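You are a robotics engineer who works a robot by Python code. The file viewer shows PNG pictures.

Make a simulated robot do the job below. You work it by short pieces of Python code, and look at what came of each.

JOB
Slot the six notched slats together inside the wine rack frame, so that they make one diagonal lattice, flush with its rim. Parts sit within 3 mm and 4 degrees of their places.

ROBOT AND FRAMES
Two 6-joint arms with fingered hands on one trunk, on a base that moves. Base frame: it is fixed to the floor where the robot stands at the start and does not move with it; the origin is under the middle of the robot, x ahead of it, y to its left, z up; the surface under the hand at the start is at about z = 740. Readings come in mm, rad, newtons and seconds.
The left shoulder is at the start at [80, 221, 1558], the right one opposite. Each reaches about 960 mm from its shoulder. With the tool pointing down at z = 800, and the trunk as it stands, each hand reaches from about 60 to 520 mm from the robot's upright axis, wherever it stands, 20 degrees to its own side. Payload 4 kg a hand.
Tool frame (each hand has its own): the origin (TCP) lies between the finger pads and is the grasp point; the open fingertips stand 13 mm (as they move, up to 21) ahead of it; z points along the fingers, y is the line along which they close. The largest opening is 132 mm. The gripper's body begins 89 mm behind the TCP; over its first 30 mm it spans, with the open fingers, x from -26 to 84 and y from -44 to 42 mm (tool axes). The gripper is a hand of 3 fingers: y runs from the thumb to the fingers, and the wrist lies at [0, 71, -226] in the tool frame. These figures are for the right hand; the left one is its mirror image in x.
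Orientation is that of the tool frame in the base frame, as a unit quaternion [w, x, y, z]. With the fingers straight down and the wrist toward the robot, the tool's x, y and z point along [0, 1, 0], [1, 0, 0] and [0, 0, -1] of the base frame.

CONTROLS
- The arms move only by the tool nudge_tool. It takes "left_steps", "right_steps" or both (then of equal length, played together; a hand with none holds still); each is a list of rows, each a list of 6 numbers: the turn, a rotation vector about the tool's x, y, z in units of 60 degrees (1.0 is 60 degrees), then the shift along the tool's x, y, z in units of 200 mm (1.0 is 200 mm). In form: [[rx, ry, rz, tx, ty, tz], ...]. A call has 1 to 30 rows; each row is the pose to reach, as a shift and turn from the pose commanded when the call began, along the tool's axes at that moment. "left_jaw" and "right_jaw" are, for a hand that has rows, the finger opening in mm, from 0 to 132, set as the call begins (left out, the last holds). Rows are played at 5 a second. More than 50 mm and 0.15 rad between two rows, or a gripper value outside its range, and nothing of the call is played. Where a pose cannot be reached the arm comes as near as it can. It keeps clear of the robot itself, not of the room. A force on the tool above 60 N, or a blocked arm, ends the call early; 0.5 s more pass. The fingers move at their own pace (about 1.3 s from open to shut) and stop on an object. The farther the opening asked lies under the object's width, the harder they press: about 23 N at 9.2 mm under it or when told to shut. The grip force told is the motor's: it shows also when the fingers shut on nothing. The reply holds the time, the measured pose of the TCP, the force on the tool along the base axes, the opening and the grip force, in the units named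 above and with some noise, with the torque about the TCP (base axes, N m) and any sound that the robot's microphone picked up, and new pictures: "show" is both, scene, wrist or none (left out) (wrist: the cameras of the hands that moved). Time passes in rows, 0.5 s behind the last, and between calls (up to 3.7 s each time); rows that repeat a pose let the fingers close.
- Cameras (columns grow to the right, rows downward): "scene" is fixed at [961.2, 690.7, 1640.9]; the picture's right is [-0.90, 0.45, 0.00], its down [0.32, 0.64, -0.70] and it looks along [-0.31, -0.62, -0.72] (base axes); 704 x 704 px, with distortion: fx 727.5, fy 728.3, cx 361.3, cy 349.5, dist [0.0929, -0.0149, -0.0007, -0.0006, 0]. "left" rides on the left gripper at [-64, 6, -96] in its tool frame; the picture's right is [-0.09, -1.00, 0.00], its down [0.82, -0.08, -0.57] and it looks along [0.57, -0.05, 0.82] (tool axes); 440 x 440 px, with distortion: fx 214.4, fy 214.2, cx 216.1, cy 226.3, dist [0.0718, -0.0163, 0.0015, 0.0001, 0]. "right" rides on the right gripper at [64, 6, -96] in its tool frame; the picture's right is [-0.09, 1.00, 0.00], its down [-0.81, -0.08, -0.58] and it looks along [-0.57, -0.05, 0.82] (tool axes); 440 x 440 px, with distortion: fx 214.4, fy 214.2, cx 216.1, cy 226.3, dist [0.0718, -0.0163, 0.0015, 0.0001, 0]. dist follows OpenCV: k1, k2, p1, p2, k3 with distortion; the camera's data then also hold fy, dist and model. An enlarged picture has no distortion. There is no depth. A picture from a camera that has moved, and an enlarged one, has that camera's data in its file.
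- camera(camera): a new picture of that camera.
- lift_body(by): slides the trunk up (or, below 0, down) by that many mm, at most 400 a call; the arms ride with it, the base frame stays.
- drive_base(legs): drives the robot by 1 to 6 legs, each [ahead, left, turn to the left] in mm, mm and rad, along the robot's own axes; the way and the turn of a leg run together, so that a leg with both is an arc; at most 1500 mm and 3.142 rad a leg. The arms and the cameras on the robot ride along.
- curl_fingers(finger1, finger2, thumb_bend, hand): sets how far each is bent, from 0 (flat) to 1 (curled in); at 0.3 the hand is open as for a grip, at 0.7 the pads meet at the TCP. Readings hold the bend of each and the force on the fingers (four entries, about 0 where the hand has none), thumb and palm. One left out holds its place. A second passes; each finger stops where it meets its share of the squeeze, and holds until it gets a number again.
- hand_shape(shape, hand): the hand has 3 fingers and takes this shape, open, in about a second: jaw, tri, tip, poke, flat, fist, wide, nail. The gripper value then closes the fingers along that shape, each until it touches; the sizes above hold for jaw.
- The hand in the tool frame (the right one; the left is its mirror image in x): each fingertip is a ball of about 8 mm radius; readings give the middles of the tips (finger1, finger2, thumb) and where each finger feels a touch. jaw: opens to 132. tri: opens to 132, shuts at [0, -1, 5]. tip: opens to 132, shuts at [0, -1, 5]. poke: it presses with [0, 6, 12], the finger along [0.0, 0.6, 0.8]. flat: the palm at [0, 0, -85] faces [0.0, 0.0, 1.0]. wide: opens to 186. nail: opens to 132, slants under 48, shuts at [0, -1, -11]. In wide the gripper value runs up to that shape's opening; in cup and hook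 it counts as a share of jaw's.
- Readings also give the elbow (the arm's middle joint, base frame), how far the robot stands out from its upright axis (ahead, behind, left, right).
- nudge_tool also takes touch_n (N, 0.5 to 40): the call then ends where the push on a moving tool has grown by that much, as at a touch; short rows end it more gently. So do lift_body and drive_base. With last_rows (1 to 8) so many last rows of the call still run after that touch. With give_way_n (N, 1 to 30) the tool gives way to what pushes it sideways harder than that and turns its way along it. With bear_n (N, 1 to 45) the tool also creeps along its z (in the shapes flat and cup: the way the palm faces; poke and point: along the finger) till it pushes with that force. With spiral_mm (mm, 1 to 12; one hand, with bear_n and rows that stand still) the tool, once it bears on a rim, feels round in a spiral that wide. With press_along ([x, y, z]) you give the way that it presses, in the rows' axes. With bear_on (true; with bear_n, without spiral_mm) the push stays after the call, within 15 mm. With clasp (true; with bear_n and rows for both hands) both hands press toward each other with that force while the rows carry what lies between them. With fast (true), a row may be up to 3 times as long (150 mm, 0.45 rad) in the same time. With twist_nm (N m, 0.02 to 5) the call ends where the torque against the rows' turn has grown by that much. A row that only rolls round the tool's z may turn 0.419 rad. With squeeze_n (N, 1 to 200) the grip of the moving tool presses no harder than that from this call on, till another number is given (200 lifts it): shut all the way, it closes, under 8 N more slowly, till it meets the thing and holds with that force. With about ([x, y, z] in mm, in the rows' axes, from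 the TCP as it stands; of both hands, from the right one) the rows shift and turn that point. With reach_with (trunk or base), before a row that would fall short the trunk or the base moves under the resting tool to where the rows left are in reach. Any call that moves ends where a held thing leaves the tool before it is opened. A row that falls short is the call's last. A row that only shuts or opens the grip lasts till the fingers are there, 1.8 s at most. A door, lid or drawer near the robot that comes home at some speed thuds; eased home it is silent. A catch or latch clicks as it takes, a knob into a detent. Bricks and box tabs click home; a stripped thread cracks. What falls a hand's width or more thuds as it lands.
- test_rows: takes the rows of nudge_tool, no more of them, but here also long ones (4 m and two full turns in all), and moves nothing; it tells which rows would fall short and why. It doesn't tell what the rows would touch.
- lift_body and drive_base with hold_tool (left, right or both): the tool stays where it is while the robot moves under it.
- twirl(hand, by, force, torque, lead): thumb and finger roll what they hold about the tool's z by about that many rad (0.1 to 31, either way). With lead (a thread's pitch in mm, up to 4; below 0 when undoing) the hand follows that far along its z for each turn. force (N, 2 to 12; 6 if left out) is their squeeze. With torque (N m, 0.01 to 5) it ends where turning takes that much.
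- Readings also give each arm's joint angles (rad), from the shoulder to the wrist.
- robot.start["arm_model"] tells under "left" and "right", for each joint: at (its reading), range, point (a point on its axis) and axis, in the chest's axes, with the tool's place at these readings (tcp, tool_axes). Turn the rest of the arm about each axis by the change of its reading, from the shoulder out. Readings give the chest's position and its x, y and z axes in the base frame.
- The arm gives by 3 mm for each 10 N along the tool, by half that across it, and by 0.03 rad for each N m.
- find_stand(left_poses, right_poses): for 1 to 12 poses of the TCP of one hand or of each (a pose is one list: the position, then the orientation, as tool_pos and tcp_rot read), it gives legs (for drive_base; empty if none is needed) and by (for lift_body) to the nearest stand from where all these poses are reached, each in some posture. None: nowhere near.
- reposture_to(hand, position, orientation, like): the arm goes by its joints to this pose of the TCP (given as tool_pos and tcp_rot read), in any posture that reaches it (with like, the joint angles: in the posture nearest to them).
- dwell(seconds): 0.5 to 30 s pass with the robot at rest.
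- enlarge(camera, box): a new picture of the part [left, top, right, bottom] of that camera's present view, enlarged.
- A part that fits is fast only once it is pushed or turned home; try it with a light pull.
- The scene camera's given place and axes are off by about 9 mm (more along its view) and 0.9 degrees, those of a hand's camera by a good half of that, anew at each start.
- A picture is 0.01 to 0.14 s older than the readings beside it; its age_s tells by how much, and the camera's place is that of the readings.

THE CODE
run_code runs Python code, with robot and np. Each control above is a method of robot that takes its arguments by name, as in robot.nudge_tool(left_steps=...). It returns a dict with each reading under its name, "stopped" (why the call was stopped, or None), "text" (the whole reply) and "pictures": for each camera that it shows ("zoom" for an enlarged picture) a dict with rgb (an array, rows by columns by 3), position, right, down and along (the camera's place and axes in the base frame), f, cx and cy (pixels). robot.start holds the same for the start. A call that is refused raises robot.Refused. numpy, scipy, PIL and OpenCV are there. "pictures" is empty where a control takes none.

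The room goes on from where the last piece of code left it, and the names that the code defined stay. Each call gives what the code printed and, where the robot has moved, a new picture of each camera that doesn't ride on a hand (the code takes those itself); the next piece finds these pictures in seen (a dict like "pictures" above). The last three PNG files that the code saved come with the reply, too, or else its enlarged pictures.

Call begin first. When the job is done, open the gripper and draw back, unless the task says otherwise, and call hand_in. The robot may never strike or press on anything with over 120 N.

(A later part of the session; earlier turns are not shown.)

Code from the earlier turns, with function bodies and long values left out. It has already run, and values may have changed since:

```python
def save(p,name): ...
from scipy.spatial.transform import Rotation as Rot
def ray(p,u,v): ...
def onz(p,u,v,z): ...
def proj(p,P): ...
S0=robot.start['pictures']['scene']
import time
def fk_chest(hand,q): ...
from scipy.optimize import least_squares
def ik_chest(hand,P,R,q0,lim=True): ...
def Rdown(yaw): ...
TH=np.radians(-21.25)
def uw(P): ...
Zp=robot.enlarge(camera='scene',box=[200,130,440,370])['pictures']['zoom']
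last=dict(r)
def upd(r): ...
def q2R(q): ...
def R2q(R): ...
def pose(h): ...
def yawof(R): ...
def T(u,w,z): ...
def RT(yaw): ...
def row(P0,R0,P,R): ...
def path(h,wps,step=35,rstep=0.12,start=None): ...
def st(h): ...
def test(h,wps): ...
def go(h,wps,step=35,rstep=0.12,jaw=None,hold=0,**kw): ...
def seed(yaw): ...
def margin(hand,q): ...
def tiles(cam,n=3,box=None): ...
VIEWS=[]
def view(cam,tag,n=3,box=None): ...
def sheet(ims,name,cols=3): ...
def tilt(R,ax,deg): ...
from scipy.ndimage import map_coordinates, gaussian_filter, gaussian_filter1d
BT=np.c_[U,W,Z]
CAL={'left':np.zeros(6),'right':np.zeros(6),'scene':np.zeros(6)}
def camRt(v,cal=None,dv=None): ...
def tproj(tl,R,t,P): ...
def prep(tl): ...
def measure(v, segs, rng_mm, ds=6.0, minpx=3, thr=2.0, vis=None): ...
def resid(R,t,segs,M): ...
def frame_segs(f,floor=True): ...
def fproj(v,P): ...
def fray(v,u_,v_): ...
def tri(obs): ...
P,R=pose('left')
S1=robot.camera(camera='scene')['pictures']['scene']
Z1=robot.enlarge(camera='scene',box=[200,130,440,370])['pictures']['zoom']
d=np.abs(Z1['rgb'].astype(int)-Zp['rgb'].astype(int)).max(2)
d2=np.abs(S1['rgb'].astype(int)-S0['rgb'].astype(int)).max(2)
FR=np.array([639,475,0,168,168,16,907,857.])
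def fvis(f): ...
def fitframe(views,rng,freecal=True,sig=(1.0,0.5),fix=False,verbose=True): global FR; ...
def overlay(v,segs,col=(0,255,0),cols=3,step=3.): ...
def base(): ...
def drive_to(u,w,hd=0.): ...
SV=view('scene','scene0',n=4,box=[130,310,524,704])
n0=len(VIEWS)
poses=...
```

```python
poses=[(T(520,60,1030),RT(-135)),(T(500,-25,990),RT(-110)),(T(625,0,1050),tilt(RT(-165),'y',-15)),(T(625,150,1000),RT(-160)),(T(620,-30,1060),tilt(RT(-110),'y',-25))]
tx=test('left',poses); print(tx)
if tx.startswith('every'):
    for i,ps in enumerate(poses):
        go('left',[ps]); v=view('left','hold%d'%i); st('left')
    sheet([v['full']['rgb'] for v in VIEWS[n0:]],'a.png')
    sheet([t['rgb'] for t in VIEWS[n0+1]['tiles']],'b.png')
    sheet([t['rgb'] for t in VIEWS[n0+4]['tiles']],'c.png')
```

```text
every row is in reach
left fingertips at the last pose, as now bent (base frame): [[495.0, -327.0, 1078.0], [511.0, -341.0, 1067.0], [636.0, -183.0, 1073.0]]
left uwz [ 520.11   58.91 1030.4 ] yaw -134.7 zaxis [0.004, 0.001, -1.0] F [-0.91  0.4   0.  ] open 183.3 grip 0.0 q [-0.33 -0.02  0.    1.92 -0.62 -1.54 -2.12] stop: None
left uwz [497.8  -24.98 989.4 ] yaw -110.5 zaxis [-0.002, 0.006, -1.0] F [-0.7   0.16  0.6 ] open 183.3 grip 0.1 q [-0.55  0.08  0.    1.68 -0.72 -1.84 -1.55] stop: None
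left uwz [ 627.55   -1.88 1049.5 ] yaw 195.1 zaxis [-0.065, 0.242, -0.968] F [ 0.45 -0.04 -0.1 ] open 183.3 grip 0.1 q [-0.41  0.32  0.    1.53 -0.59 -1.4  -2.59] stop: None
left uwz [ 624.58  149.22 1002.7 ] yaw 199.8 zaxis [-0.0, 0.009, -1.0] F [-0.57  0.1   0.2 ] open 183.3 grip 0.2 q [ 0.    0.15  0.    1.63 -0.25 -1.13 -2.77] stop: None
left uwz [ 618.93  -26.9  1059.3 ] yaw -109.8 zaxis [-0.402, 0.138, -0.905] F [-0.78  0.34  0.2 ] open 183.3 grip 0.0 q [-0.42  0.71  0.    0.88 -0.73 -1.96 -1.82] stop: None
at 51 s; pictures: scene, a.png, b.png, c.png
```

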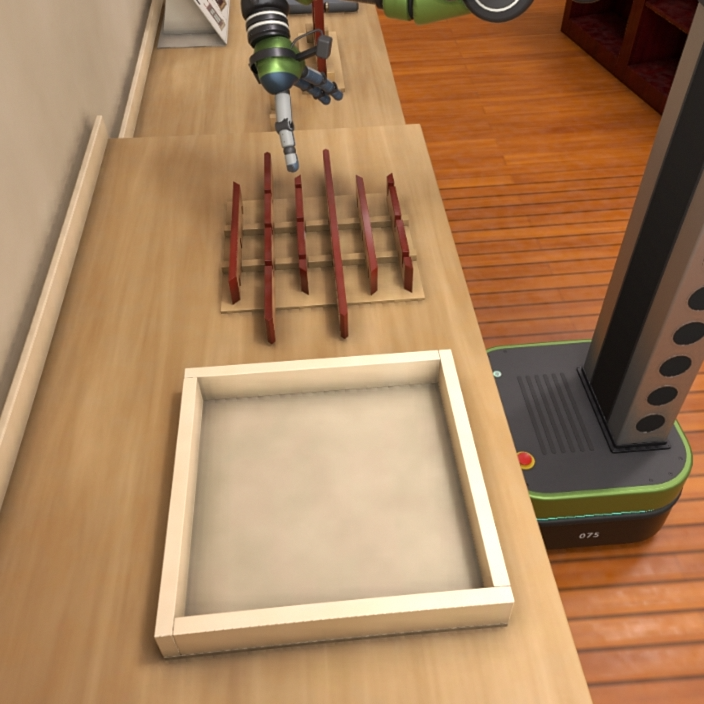

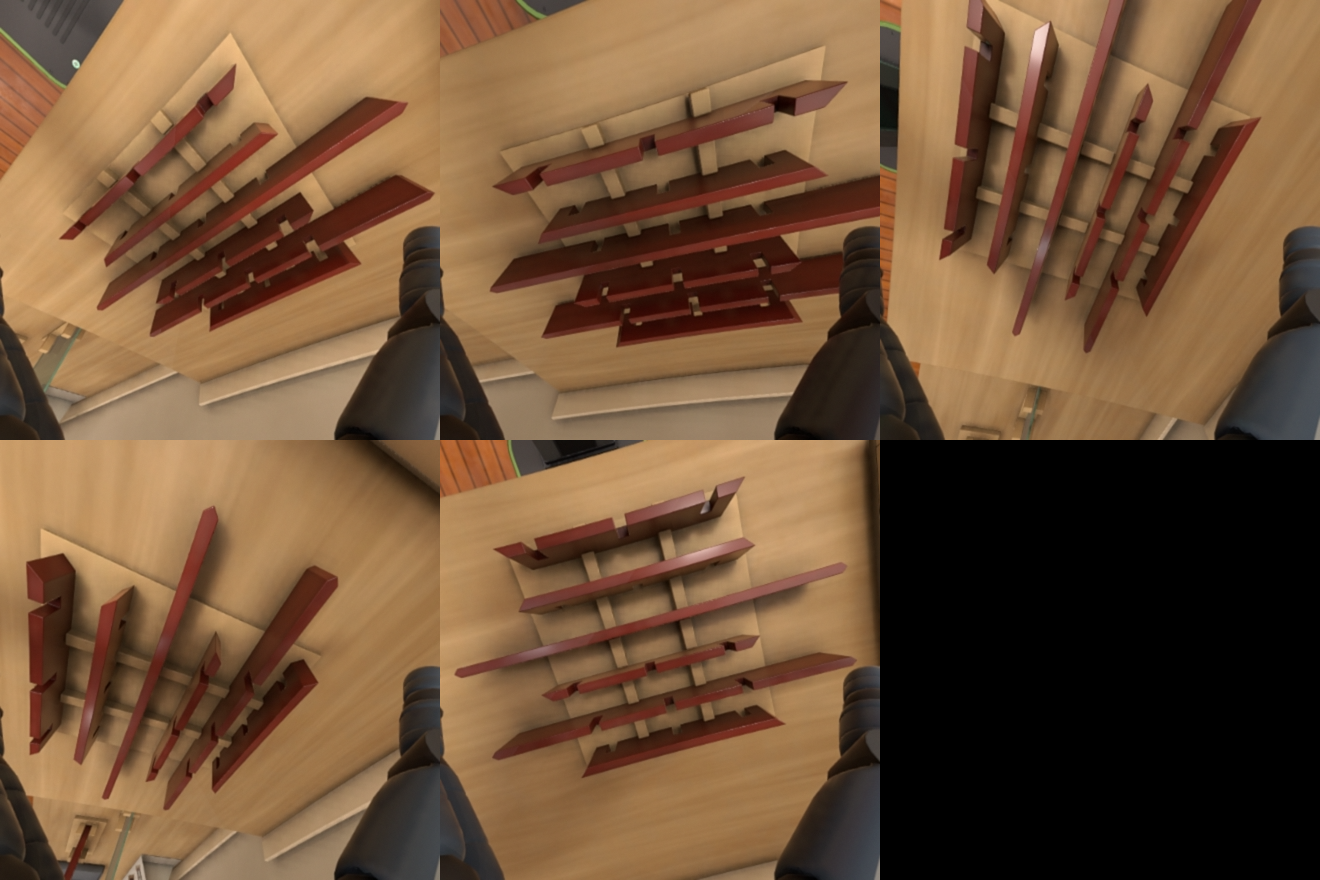

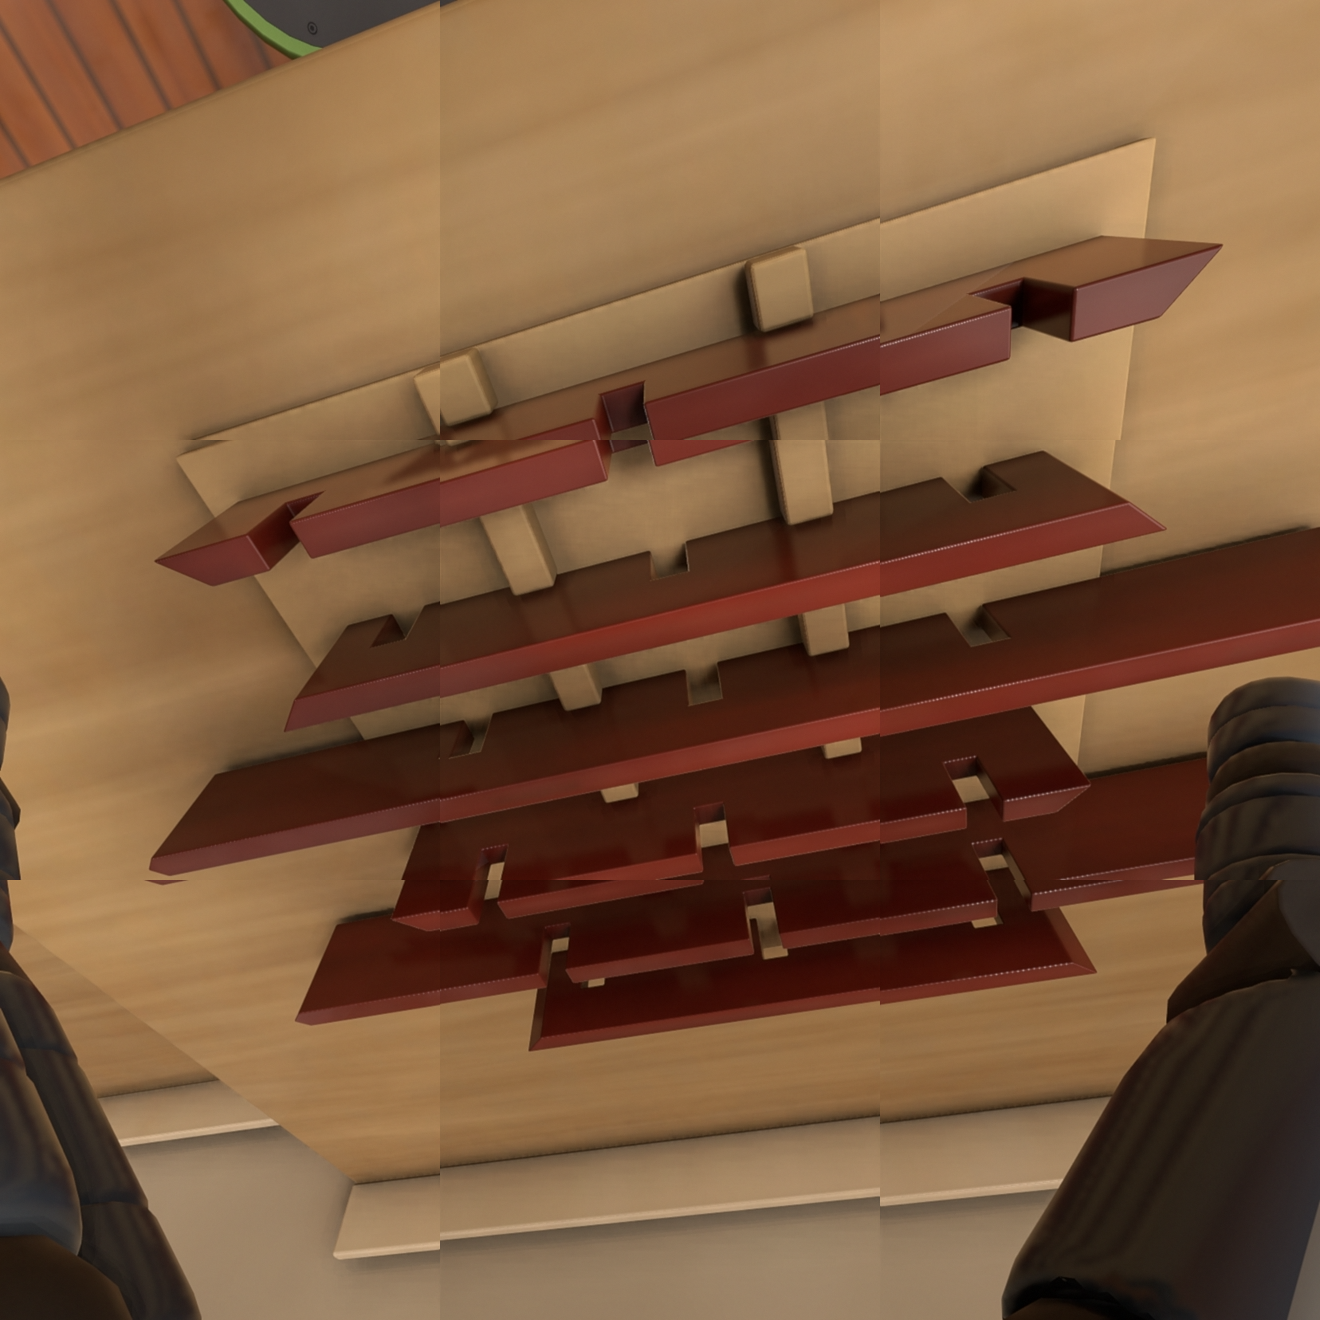

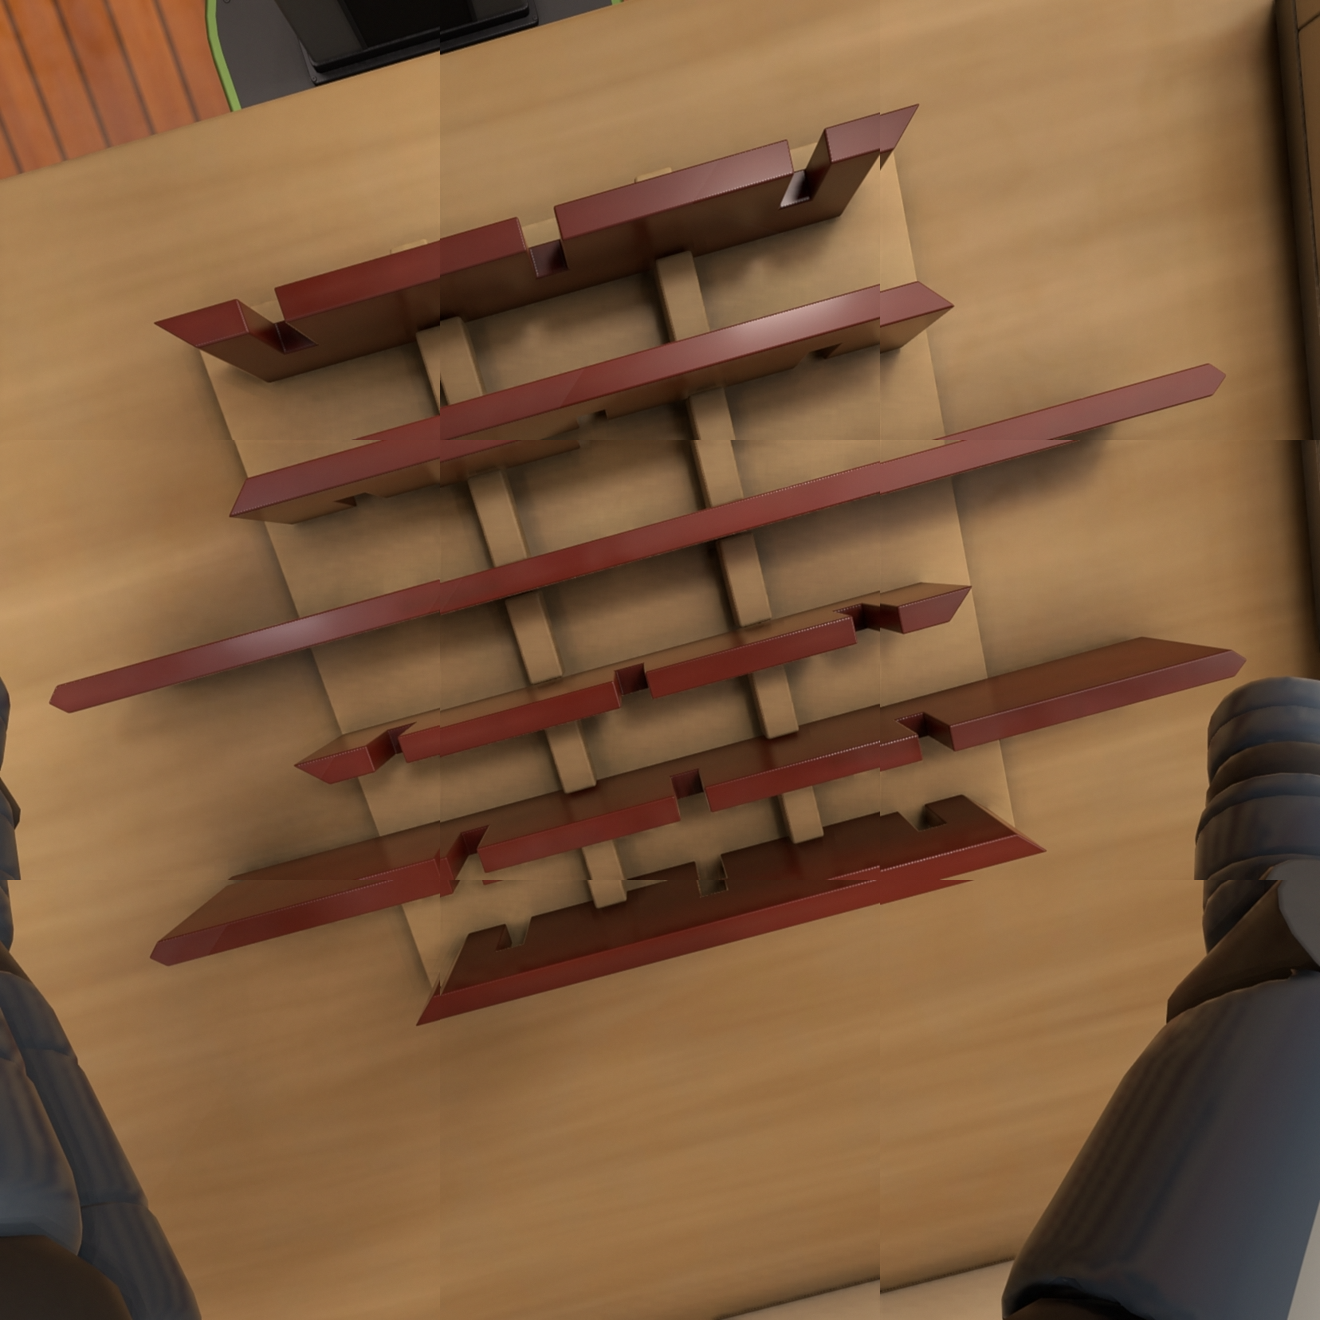

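```python
from scipy.spatial import cKDTree
DIM=np.array([12.,48.,464.,276.,100.,13.,24.])  # t,H,Llong,Lshort,pitch,notch w,notch depth
KIND={1:('s','dn'),2:('l','up'),3:('s','up'),4:('l','dn'),5:('s','dn'),6:('s','up')}
def slat_local(k,D):
    t,H,L,Ls,d,nw,nd=D; h=t/2; kind,nt=KIND[k]
    if kind=='l': Rr=[(L/2-h,-h),(L/2,0),(L/2-h,h)]
    else: Rr=[(Ls/2-t,-h),(Ls/2,h)]
    Ll=[(-x,y) for x,y in Rr[::-1]]
    full=Rr+Ll
    xs=[-d-nw/2,-d+nw/2,-nw/2,nw/2,d-nw/2,d+nw/2]
    teeth=[[(xs[0],-h),(xs[0],h)]+Ll]+[[(b,-h),(b,h),(a,h),(a,-h)] for a,b in ((xs[1],xs[2]),(xs[3],xs[4]))]+[Rr+[(xs[5],h),(xs[5],-h)]]
    zs,zn,zb=(-H,0,-nd) if nt=='up' else (0,-H,-H+nd)   # origin: middle of the top
    S=[]
    def loop(pl,z):
        for a,b in zip(pl,pl[1:]+pl[:1]): S.append(((*a,z),(*b,z)))
    loop(full,zs)
    for pl in teeth: loop(pl,zn)
    for a in full: S.append(((*a,zs),(*a,zn)))
    for x in xs:
        for y in (-h,h): S.append(((x,y,zn),(x,y,zb)))
    for a,b in zip(xs[::2],xs[1::2]): loop([(b,-h),(b,h),(a,h),(a,-h)],zb)
    pieces=[(full,min(zs,zb),max(zs,zb))]+[(pl,min(zn,zb)-(0.5 if nt=='up' else 0),max(zn,zb)+(0.5 if nt=='dn' else 0)) for pl in teeth]
    return np.array(S,float),pieces
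def sR(p): return Rot.from_euler('ZYX',p[3:6],degrees=True).as_matrix()   # yaw of length axis, pitch, roll
def slat_segs(k,p,D):
    S,_=slat_local(k,D); return S@sR(p).T+p[:3]
def planes(pl,z0,z1,R,t):
    N=[(0,0,1),(0,0,-1)]; c=[z1,-z0]
    for a,b in zip(pl,pl[1:]+pl[:1]):
        n=np.array([b[1]-a[1],a[0]-b[0],0.]); n/=np.linalg.norm(n); N.append(n); c.append(n[:2]@a)
    N=np.array(N,float)@R.T; return N,np.array(c)+N@t
def solids(SP,D,frame=True):
    out=[]
    for k,p in SP.items():
        for pl,z0,z1 in slat_local(k,D)[1]: out.append(planes(pl,z0,z1,sR(p),p[:3]))
    if frame:
        cu,cw,ang,a,b,tw,zt,zf=FR; R=Rot.from_euler('z',ang,degrees=True).as_matrix()
        for x0,x1,y0,y1 in ((-a-tw,-a,-b-tw,b+tw),(a,a+tw,-b-tw,b+tw),(-a-tw,a+tw,-b-tw,-b),(-a-tw,a+tw,b,b+tw)):
            out.append(planes([(x1,y0),(x1,y1),(x0,y1),(x0,y0)],zf-6,zt,R,np.array([cu,cw,0])))
    return out
def visible(P,cam,sol,shr=0.08):
    Dv=cam-P; ok=np.ones(len(P),bool)
    for N,c in sol:
        den=Dv@N.T; num=(c-shr)-P@N.T
        with np.errstate(all='ignore'): s=num/den
        lo=np.where(den<0,s,-np.inf).max(1); hi=np.where(den>0,s,np.inf).min(1)
        ok&=~(np.maximum(lo,0)<np.minimum(hi,1))
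    return ok
def sample(segs,ds,m=0.):
    P=[];I=[]
    for i,(a,b) in enumerate(segs):
        L=np.linalg.norm(b-a); Lm=L-2*m
        if Lm<=0.5: continue
        n=max(1,int(round(Lm/(ds if L>30 else min(ds,2.5))))); s=(m+(np.arange(n)+.5)/n*Lm)/L
        P.append(a+np.outer(s,b-a)); I+= [i]*n
    return np.vstack(P),np.array(I)
def measure2(v,segs,sol,rng_mm,ds=6.,minpx=2.,thr=1.5,other=None):
    R,t=camRt(v); segs=np.asarray(segs)
    P,I=sample(segs,ds,1.2); m=visible(P,t,sol); P,I=P[m],I[m]
    alls=segs if other is None else np.vstack([segs,other])
    Pd,Id=sample(alls,0.7); m=visible(Pd,t,sol); Pd,Id=Pd[m],Id[m]
    E=segs[:,1]-segs[:,0]; Ln=np.linalg.norm(E,axis=1); E/=Ln[:,None]; out=[]
    for tl in v['tiles']:
        N=tl['rgb'].shape[0]; x,d=tproj(tl,R,t,P); x2,_=tproj(tl,R,t,P+E[I]*0.5)
        sel=np.where((d>20)&(x.min(1)>4)&(x.max(1)<N-5))[0]
        if not len(sel): continue
        xd,dd=tproj(tl,R,t,Pd); mm=dd>20; tree=cKDTree(xd[mm]); Idd=Id[mm]; sm=prep(tl)
        for k in sel:
            tg=x2[k]-x[k]; ln=np.linalg.norm(tg); tg/=ln; nr=np.array([-tg[1],tg[0]])
            if ln*2*Ln[I[k]]<6: continue
            rp=max(minpx,rng_mm*tl['f']/d[k])
            if (Idd[tree.query_ball_point(x[k],min(rp,4)+2.0)]!=I[k]).any(): continue
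            o=np.arange(-rp-1.5,rp+1.51,0.5); o-=o.mean()
            hw=min(4,ln*2*(ds if Ln[I[k]]>30 else 2.5)/2.5); al=np.linspace(-hw,hw,5)
            G=x[k]+o[:,None,None]*nr+al[None,:,None]*tg
            if G.min()<0 or G.max()>N-1: continue
            pr=np.stack([map_coordinates(sm[c],[G[...,1],G[...,0]],order=1).mean(1) for c in range(3)],1)
            g=np.linalg.norm(gaussian_filter1d(pr,1.2,axis=0,order=1,mode='nearest'),axis=1)*2
            j=np.argmax(g[2:-2])+2
            if j<=2 or j>=len(g)-3 or g[j]<thr: continue
            ca,cb=pr[max(0,j-6)],pr[min(len(g)-1,j+6)]
            if min((ca[0]-ca[2])/(ca[0]+5),(cb[0]-cb[2])/(cb[0]+5))<0.17: continue
            dj=0.5*(g[j-1]-g[j+1])/(g[j-1]-2*g[j]+g[j+1]-1e-9); px=x[k]+nr*(o[j]+dj*0.5)
            out.append((I[k],(px[0]-tl['cx'])/tl['f'],(px[1]-tl['cy'])/tl['f'],d[k],tl['f'],g[j]))
    return np.array(out).reshape(-1,6)
def resid(R,t,segs,M):
    segs=np.asarray(segs); i=M[:,0].astype(int); SA=segs[i,0]
    D=np.c_[M[:,1],M[:,2],np.ones(len(M))]@R.T; n=np.cross(D,segs[i,1]-SA); n/=np.linalg.norm(n,axis=1)[:,None]
    return ((SA-t)*n).sum(1)
def draw(v,segs,sol,col=(0,255,255),step=1.5):
    R,t=camRt(v); P,_=sample(np.asarray(segs),step); P=P[visible(P,t,sol)]; ims=[]
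    for tl in v['tiles']:
        im=np.array(tl['rgb']); x,d=tproj(tl,R,t,P); x=np.round(x[(d>10)&(x.min(1)>0)&(x.max(1)<im.shape[0]-1)]).astype(int)
        im[x[:,1],x[:,0]]=col; ims.append(im)
    return ims
HV=VIEWS[n0:]
def tpix(v,X,Y):  # pixel in the 3x3 sheet -> ray
    tl=v['tiles'][int(Y//440)*3+int(X//440)]; R,t=camRt(v); d=R@np.array([(X%440-tl['cx'])/tl['f'],(Y%440-tl['cy'])/tl['f'],1]); return t,d/np.linalg.norm(d)
def tri2(obs):
    Am=np.zeros((3,3)); b=np.zeros(3); rs=[tpix(*o) for o in obs]
    for o,d in rs: Mx=np.eye(3)-np.outer(d,d); Am+=Mx; b+=Mx@o
    X=np.linalg.solve(Am,b); return X,[round(float(np.linalg.norm(np.cross(X-o,d))),1) for o,d in rs]
for n,(a,b) in {'6a':((155,561),(154,322)),'6b':((1222,245),(918,104)),'5a':((285,731),(229,516)),'5b':((1166,529),(953,306)),'4a':((150,869),(50,702)),'3a':((391,919),(294,765)),'3b':((1090,785),(971,586)),'2a':((296,1020),(150,957)),'1a':((529,1050),(416,1025)),'1b':((1096,972),(1046,851))}.items():
    print(n,tri2([(HV[1],*a),(HV[4],*b)]))
for a in [(1226,376),(1246,660)]:
    o,d=tpix(HV[4],*a); print(o+d*(907-o[2])/d[2])
```

```text
6a (array([ 485.59, -161.09,  906.18]), [0.7, 0.7])
6b (array([485.78, 113.55, 904.42]), [0.3, 0.3])
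5a (array([ 551.73, -161.51,  905.41]), [0.5, 0.5])
5b (array([552.39, 113.13, 904.76]), [0.3, 0.3])
4a (array([ 600.53, -254.63,  905.83]), [0.6, 0.6])
3a (array([ 650.81, -172.71,  905.57]), [0.8, 0.8])
3b (array([651.55, 101.36, 905.56]), [0.3, 0.3])
2a (array([ 710.43, -255.31,  905.05]), [0.4, 0.4])
1a (array([ 771.15, -161.77,  904.62]), [0.4, 0.4])
1b (array([772.13, 112.58, 904.75]), [0.3, 0.3])
[602.24 206.38 907.  ]
[711.22 205.77 907.  ]
at 51 s; pictures: none, as the robot has not moved
```

```python
SP={6:np.array([491.7,-23.8,905.3,90,0,0.]),5:np.array([546,-24.2,905.3,-90,0,0.]),4:np.array([601.3,-24,905.3,90,0,0.]),3:np.array([657.2,-35.7,905.3,90,0,0.]),2:np.array([710.8,-24.5,905.3,90,0,0.]),1:np.array([765.6,-24.6,905.3,-90,0,0.])}
DIM=np.array([12.,47.,462.,274.5,100.,13.5,23.5])
def rob(e,s=0.25): return np.sign(e)*np.sqrt(np.log1p((e/s)**2))
def fitall(views,ks,rng,freedim=False,freecal=(),freeFR=False,freedv=True,sig=(1.,0.5),pmask=None,verbose=True,ds=6.,useframe=True):
    global DIM,FR
    sol=solids(SP,DIM)
    def allsegs(sp,D): return np.vstack([slat_segs(k,sp[k],D) for k in ks]) if ks else np.zeros((0,2,3))
    oth=[slat_segs(k,SP[k],DIM) for k in SP if k not in ks]+[np.array(frame_segs(FR))]
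    Ms=[measure2(v,allsegs(SP,DIM),sol,rng,ds=ds,other=np.vstack(oth)) if ks else np.zeros((0,6)) for v in views]
    othf=np.vstack([slat_segs(k,SP[k],DIM) for k in SP])
    Mf=[measure2(v,frame_segs(FR,False),sol,max(rng,1.2),ds=8.,other=othf) if useframe else np.zeros((0,6)) for v in views]
    pm=np.ones(6,bool) if pmask is None else np.array(pmask,bool)
    blocks=[SP[k][pm] for k in ks]+([DIM] if freedim else [])+([FR[:7]] if freeFR else [])+[CAL[c] for c in freecal]+([v.get('dv',np.zeros(6)) for v in views] if freedv else [])
    x0=np.concatenate(blocks); cut=np.cumsum([len(b) for b in blocks])[:-1]
    def unpack(x):
        it=iter(np.split(x,cut)); sp={}
        for k in ks: sp[k]=SP[k].copy(); sp[k][pm]=next(it)
        D=next(it) if freedim else DIM; f=np.r_[next(it),FR[7]] if freeFR else FR
        cal=dict(CAL); cal.update({c:next(it) for c in freecal})
        dv=[next(it) if freedv else v.get('dv',np.zeros(6)) for v in views]
        return sp,D,f,cal,dv
    def fun(x,split=False):
        sp,D,f,cal,dv=unpack(x); sg=allsegs(sp,D); fs=frame_segs(f,False); out=[]
        for v,M,M2,d in zip(views,Ms,Mf,dv):
            R,t=camRt(v,cal[v['cam']],d); e=resid(R,t,sg,M) if len(M) else np.zeros(0); e2=resid(R,t,fs,M2) if len(M2) else np.zeros(0)
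            if split: out.append((e,e2)); continue
            out.append(rob(e,max(0.25,rng/5))*0.5*np.clip(M[:,5]/10,0.3,1)); out.append(rob(e2,0.4)*0.3)
        if split: return out
        if freedv:
            for v,d in zip(views,dv): out.append(d/np.repeat(sig if v['cam']!='scene' else (0.02,0.02),3))
        for c in freecal: out.append(cal[c]/np.array([15,15,15,8,8,8]))
        out.append((x-x0)*0.02)
        return np.concatenate(out)
    s=least_squares(fun,x0,max_nfev=25,ftol=1e-5); sp,D,f,cal,dv=unpack(s.x)
    SP.update(sp); DIM=D.copy(); FR=f.copy(); CAL.update(cal)
    for v,d in zip(views,dv): v['dv']=d.copy()
    if verbose:
        for k in ks: print(k,SP[k])
        if freedim: print('DIM',DIM)
        if freeFR: print('FR',FR)
        for c in freecal: print(c,CAL[c])
        for v,(e,e2) in zip(views,fun(s.x,True)): print(v['tag'],len(e),len(e2),'mad %.2f %.2f'%(np.median(np.abs(e)) if len(e) else 0,np.median(np.abs(e2)) if len(e2) else 0),'dv',v['dv'])
t0=time.time()
fitall(HV,[1,2,3,4,5,6],3,pmask=[1,1,1,1,0,0],verbose=False,ds=10)
fitall(HV,[1,2,3,4,5,6],1.5,freedim=True,verbose=False,ds=10)
fitall(HV,[1,2,3,4,5,6],0.8,freedim=True)
print(time.time()-t0)
sheet(draw(HV[1],np.vstack([slat_segs(k,SP[k],DIM) for k in SP]),solids(SP,DIM)),'b.png')
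```

```text
1 [765.79 -25.38 905.81 -90.07   0.14   0.08]
2 [710.87 -25.34 906.01  89.91  -0.14   0.13]
3 [656.71 -36.36 906.34  89.92  -0.14   0.19]
4 [601.   -25.38 906.52  89.95  -0.18   0.06]
5 [546.15 -25.16 906.46 -90.07   0.14   0.05]
6 [491.34 -25.06 906.6   89.92  -0.17   0.08]
DIM [ 11.57  49.1  463.07 275.18  99.87  13.5   25.4 ]
hold0 1121 0 mad 0.11 0.00 dv [-0.88 -0.19  0.88  0.52 -0.16 -0.4 ]
hold1 1252 0 mad 0.13 0.00 dv [ 1.53 -0.96 -1.31  0.22 -0.01  0.29]
hold2 1334 0 mad 0.10 0.00 dv [-0.74  1.02  0.04 -0.45  1.06 -1.44]
hold3 1292 0 mad 0.09 0.00 dv [ 0.34  0.55  0.19 -0.04  0.11  0.68]
hold4 1151 0 mad 0.10 0.00 dv [-0.42 -0.34  0.2  -0.26 -0.99  0.88]
19.46936869621277
at 51 s; pictures: b.png
```

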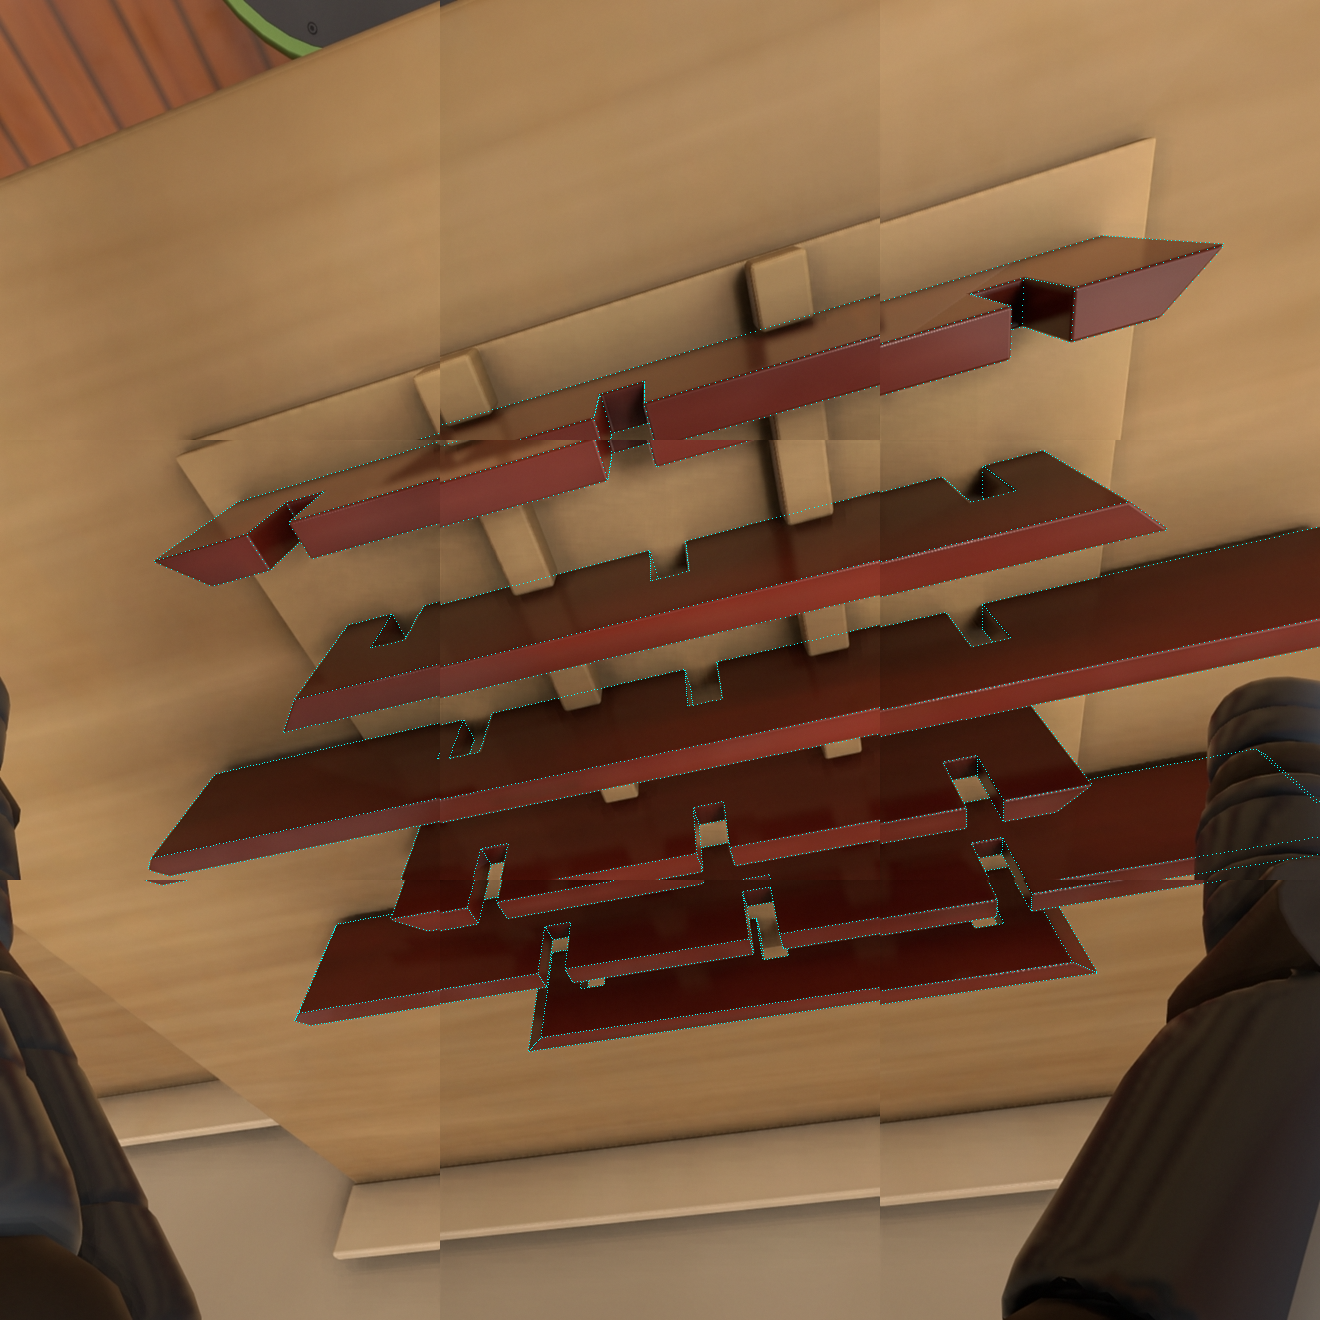

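```python
SV2=view('scene','scene1',n=2,box=[205,135,435,365])
FR[7]=FR[6]-49.5
SV['dv']=np.zeros(6); SV2['dv']=np.zeros(6)
# rough start for the scene camera from picked points
pts=[((185,369),(FR[0]+183,FR[1]-183,907)),((155,638),(FR[0]+183,FR[1]+183,907)),((513,600),(FR[0]-183,FR[1]+183,907))]
def f0(c):
    CAL['scene']=c; R,t=camRt(SV); out=[(fproj(SV,np.array(P,float))[0]-x)*0.5 for x,P in pts]
    for x,k,loc in [((99,152),1,(137.6,5.8,0)),((83,441),1,(-137.6,5.8,0)),((198,65),2,(-231.5,0,0)),((201,556),2,(231.5,0,0)),((368,56),4,(-231.5,0,0)),((421,540),4,(231.5,0,0)),((563,125),6,(-137.6,5.8,0))]:
        out.append((tproj(Zp,R,t,sR(SP[k])@np.array(loc)+SP[k][:3])[0][0]-x)*0.5)
    return np.r_[np.concatenate(out),c/np.array([15,15,15,8,8,8])]
s=least_squares(f0,np.zeros(6)); CAL['scene']=s.x; print(s.x,s.fun)
t0=time.time()
fitall([SV,SV2],[1,2,3,4,5,6],2,freecal=('scene',),pmask=[0]*6,freedv=False,ds=10)
fitall(VIEWS,[1,2,3,4,5,6],0.9,freedim=True,freecal=('left','scene'),freeFR=True,pmask=[1,1,1,1,0,0],ds=12) if False else None
for k in SP: SP[k][4:]=0
fitall(VIEWS,[1,2,3,4,5,6],1.2,freedim=True,freecal=('left','scene'),freeFR=True,pmask=[1,1,1,1,0,0],ds=12,verbose=False)
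fitall(VIEWS,[1,2,3,4,5,6],0.8,freedim=True,freecal=('left','scene'),freeFR=True,pmask=[1,1,1,1,0,0],ds=10)
print(time.time()-t0)
sheet(draw(SV2,np.vstack([slat_segs(k,SP[k],DIM) for k in SP]),solids(SP,DIM)),'b.png',2)
```

```text
[-1.88 -3.68  4.49  1.69 -2.62  4.13] [ 0.2  -0.11  0.26 -0.56  0.41  1.1   0.32 -0.25  0.44  0.11  0.23  0.36 -0.48 -0.25 -0.13  0.05 -0.12 -0.22 -0.68 -0.02 -0.13 -0.25  0.3   0.21
 -0.33  0.52]
1 [765.79 -25.38 905.81 -90.07   0.14   0.08]
2 [710.87 -25.34 906.01  89.91  -0.14   0.13]
3 [656.71 -36.36 906.34  89.92  -0.14   0.19]
4 [601.   -25.38 906.52  89.95  -0.18   0.06]
5 [546.15 -25.16 906.46 -90.07   0.14   0.05]
6 [491.34 -25.06 906.6   89.92  -0.17   0.08]
scene [ 1.85 -4.41  5.35  2.04  1.32 10.85]
scene0 51 260 mad 0.27 0.26 dv [0. 0. 0. 0. 0. 0.]
scene1 712 21 mad 0.24 0.46 dv [0. 0. 0. 0. 0. 0.]
1 [765.11 -25.74 904.9  -90.03   0.     0.  ]
2 [710.11 -25.75 904.98  89.95   0.     0.  ]
3 [655.93 -36.82 905.19  89.94   0.     0.  ]
4 [600.17 -25.77 905.17  89.96   0.     0.  ]
5 [545.21 -25.7  905.11 -90.04   0.     0.  ]
6 [490.28 -25.61 905.21  89.96   0.     0.  ]
DIM [ 11.64  49.07 463.82 275.7  100.01  13.47  25.42]
FR [640.29 474.24   0.02 165.12 165.01  17.95 906.58 857.72]
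left [-0.65 -5.04  2.73  3.59  1.91  8.77]
scene [ 0.79 -5.34  5.9   3.96  0.68 10.49]
frame0 373 178 mad 0.10 0.19 dv [ 0.81 -0.46 -0.52  0.08  0.47 -0.02]
frame1 21 214 mad 0.14 0.19 dv [ 0.1   1.02 -0.45 -0.52 -0.05 -0.53]
frame2 438 121 mad 0.13 0.21 dv [0.16 0.21 1.12 0.11 0.13 0.24]
frame3 48 241 mad 0.18 0.11 dv [ 0.02  0.29  0.2  -0.03  0.12 -0.45]
frame4 113 68 mad 0.12 0.23 dv [-0.3  -0.15 -0.2   0.29 -0.67  0.73]
frame5 68 143 mad 0.14 0.14 dv [-0.26 -0.65  0.32  0.14  0.06  0.53]
scene0 54 267 mad 0.11 0.07 dv [-0. -0.  0.  0. -0.  0.]
hold0 828 0 mad 0.11 0.00 dv [-0.68 -0.13  1.08  0.34 -0.06 -0.45]
hold1 949 0 mad 0.13 0.00 dv [ 0.98 -0.4  -0.93 -0.04  0.27  0.24]
hold2 984 0 mad 0.11 0.00 dv [-0.65  0.27 -0.14 -0.35  0.43 -1.42]
hold3 942 0 mad 0.11 0.00 dv [ 0.5  -0.15  0.09  0.01 -0.07  0.42]
hold4 845 0 mad 0.12 0.00 dv [-1.05  0.35  0.07 -0.   -0.6   0.75]
scene1 801 22 mad 0.11 0.05 dv [ 0.  0. -0. -0.  0. -0.]
35.6625280380249
at 52 s; pictures: scene, b.png
```

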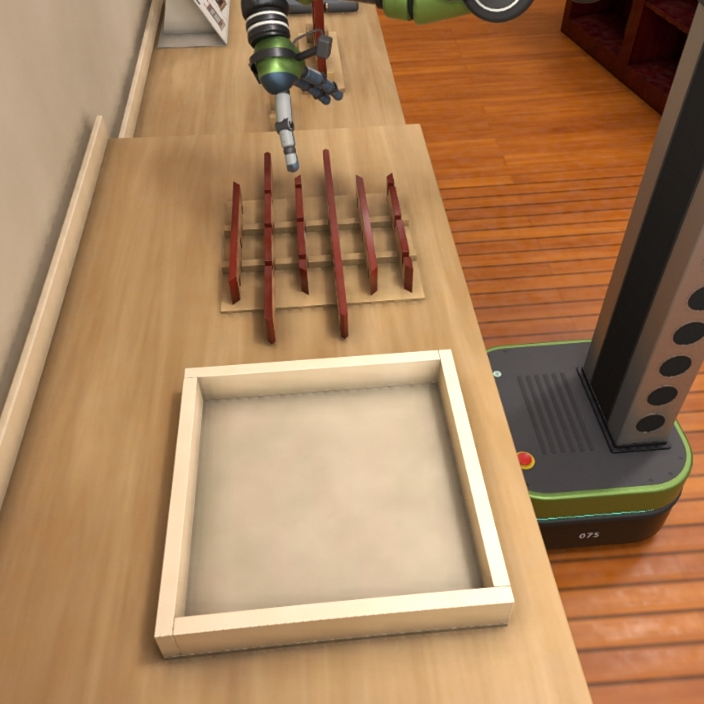

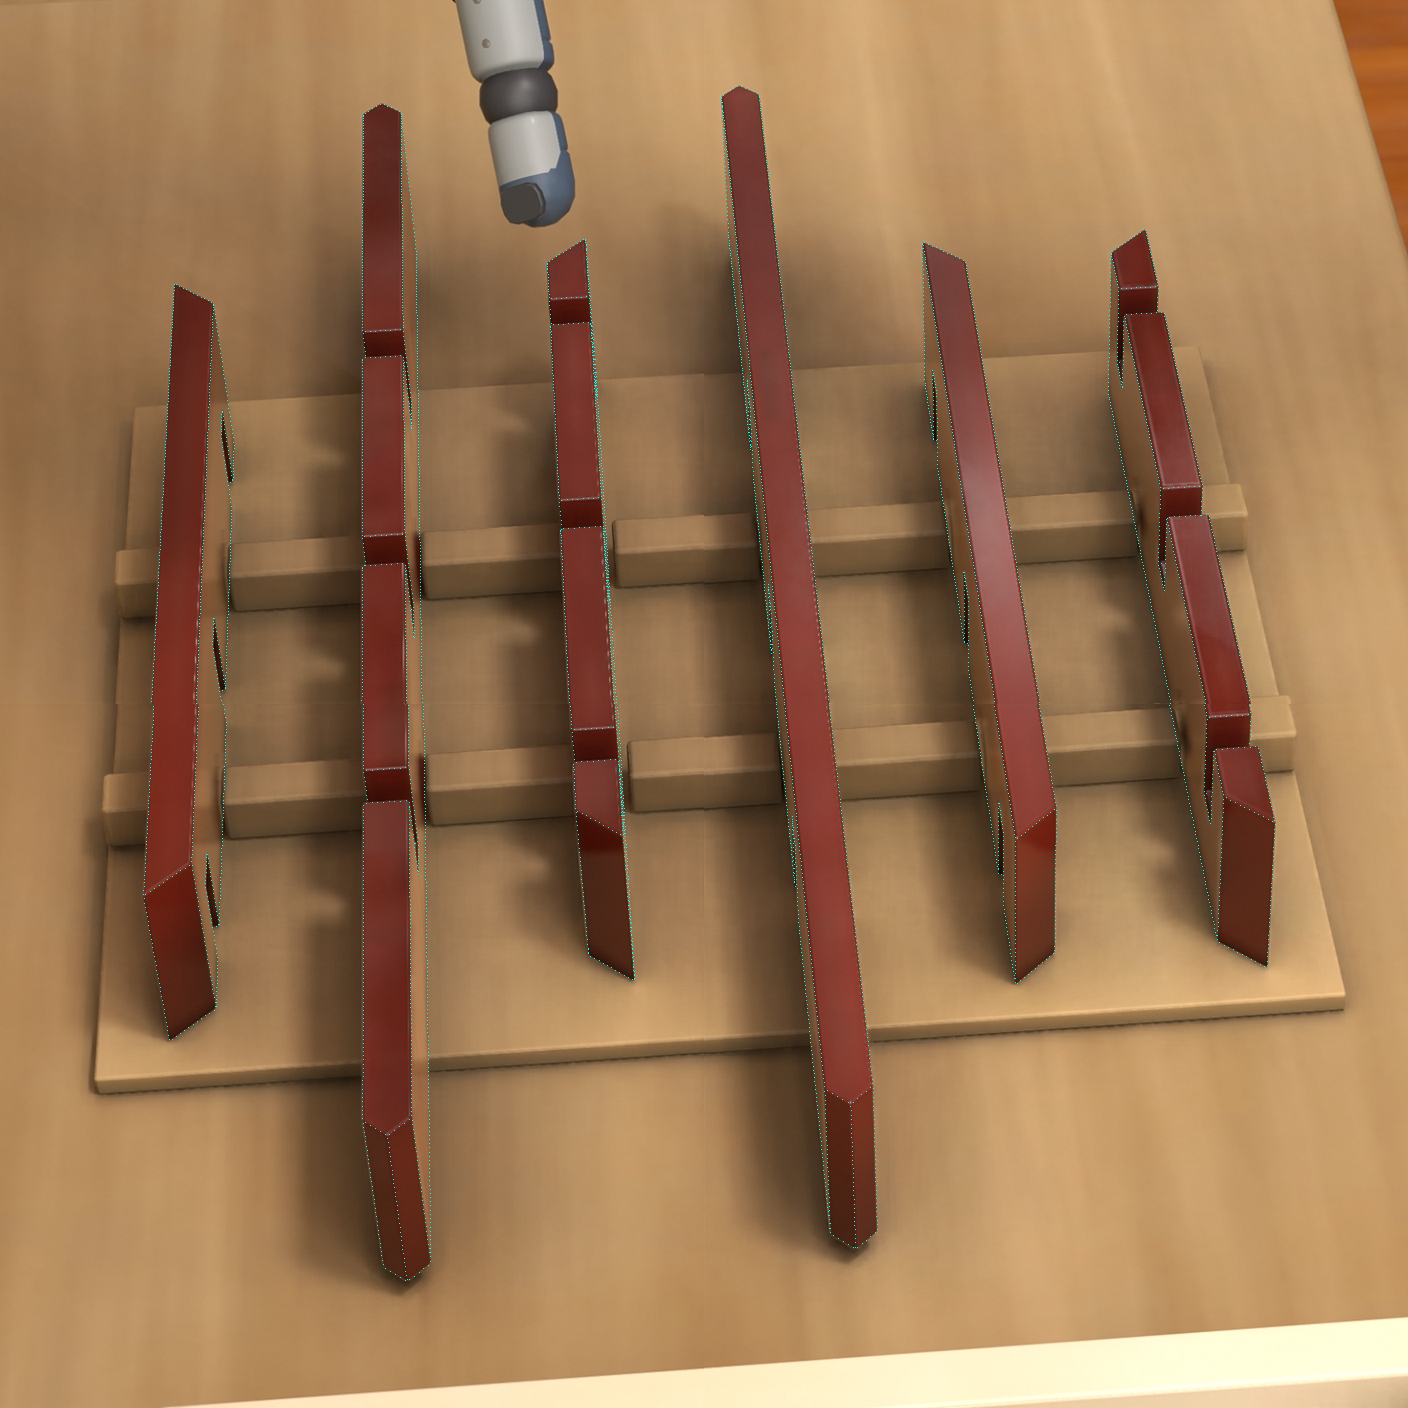

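```python
def ortho(R): u_,_,vt=np.linalg.svd(R); return u_@vt
def cR(p): return ortho(np.c_[p['right'],p['down'],p['along']])
LV=[v for v in VIEWS if v['cam']=='left']
MNT={'left':ortho(sum(q2R(v['read']['left_tcp_rot']).T@cR(v['full']) for v in LV))}
print(MNT['left'].T.round(4).tolist(), np.mean([q2R(v['read']['left_tcp_rot']).T@(v['full']['position']-np.array(v['read']['left_tool_pos'])) for v in LV],0))
def fine(h):
    p=robot.camera(camera=h)['pictures'][h]
    return np.array(last[h+'_tool_pos'],float), cR(p)@MNT[h].T
def perr(P0,R0,P,R): return uw(P-P0), uw(Rot.from_matrix(R@R0.T).as_rotvec())*1e3
def step(h,dP,dr=(0,0,0),n=1,hold=1,**kw):
    # dP mm and dr mrad in table axes
    P0,R0=pose(h); rows=[row(P0,R0,P0+BT@np.array(dP,float)*i/n,Rot.from_rotvec(BT@np.array(dr,float)*1e-3*i/n).as_matrix()@R0) for i in range(1,n+1)]
    r=upd(robot.nudge_tool(**{h+'_steps':rows+[rows[-1]]*hold},**kw))
    if r['stopped']: print('STOPPED',r['stopped'])
    return r
upd(robot.hand_shape(shape='jaw',hand='left'))
wps=[(T(660,-26,1020),RT(-150)),(T(710,-26,960),RT(180))]
print(test('left',wps))
go('left',wps,jaw=36); st('left'); print(last['left_fingertips'],last['chest position'])
for dP,dr in [((0,0,0),(0,0,0)),((0.3,0,0),(0,0,0)),((0.3,0,0),(0,0,0)),((-0.3,0,0),(0,0,0)),((0,0.3,0),(0,0,0)),((0,-0.3,0),(0,0,0)),((0,1,0),(0,0,0)),((0,0,0),(0,0,2)),((0,0,0),(0,0,2)),((0,0,0),(0,0,-2)),((0,0,0),(0,0,-6)),((0,0,-5),(0,0,0)),((0,0,-5),(0,0,0))]:
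    a=fine('left'); step('left',dP,dr); b=fine('left'); print(dP,dr,*perr(*a,*b))
```

```text
[[-0.092, -0.9958, 0.0002], [0.8144, -0.0754, -0.5753], [0.5729, -0.0528, 0.8179]] [-63.73   5.98 -97.16]
every row is in reach
left fingertips at the last pose, as now bent (base frame): [[588.0, -243.0, 956.0], [579.0, -266.0, 956.0], [723.0, -309.0, 957.0]]
left uwz [711.79 -24.27 960.7 ] yaw 180.2 zaxis [0.009, 0.003, -1.0] F [ 0.55  1.07 -0.5 ] open 36.1 grip 0.1 q [-0.28  0.45  0.    1.09 -0.24 -0.87 -2.77] stop: None
[[-12.6, 25.6, 5.1], [12.1, 26.2, 5.0], [0.2, -26.7, 4.5]] [4.9, -106.5, 1558.8]
(0, 0, 0) (0, 0, 0) [ 0.09  0.04 -0.2 ] [-0.7  -0.29  0.71]
(0.3, 0, 0) (0, 0, 0) [1.   0.18 0.6 ] [-0.26  0.6   1.21]
(0.3, 0, 0) (0, 0, 0) [-0.39 -0.37 -1.2 ] [ 1.87 -1.52 -0.41]
(-0.3, 0, 0) (0, 0, 0) [-1.81 -1.13  2.1 ] [-1.57 -0.69  1.07]
(0, 0.3, 0) (0, 0, 0) [-0.28 -0.11 -0.2 ] [ 0.14  0.39 -0.05]
(0, -0.3, 0) (0, 0, 0) [-0.04  0.09  0.  ] [-0.01  0.03  0.04]
(0, 1, 0) (0, 0, 0) [0.11 0.26 0.1 ] [ 0.06  0.08 -0.14]
(0, 0, 0) (0, 0, 2) [0.15 0.17 0.1 ] [-0.1  -0.08  0.14]
(0, 0, 0) (0, 0, 2) [0. 0. 0.] [ 0.04  0.   -0.  ]
(0, 0, 0) (0, 0, -2) [0. 0. 0.] [-0.04 -0.    0.  ]
(0, 0, 0) (0, 0, -6) [ 0.   0.  -0.1] [ 0.62 10.26 -7.93]
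(0, 0, -5) (0, 0, 0) [ 2.1   0.39 -6.  ] [ 0.83  0.3  -2.85]
(0, 0, -5) (0, 0, 0) [-1.26  0.48 -6.5 ] [ 2.05 -1.51  1.5 ]
at 64 s; pictures: scene
```

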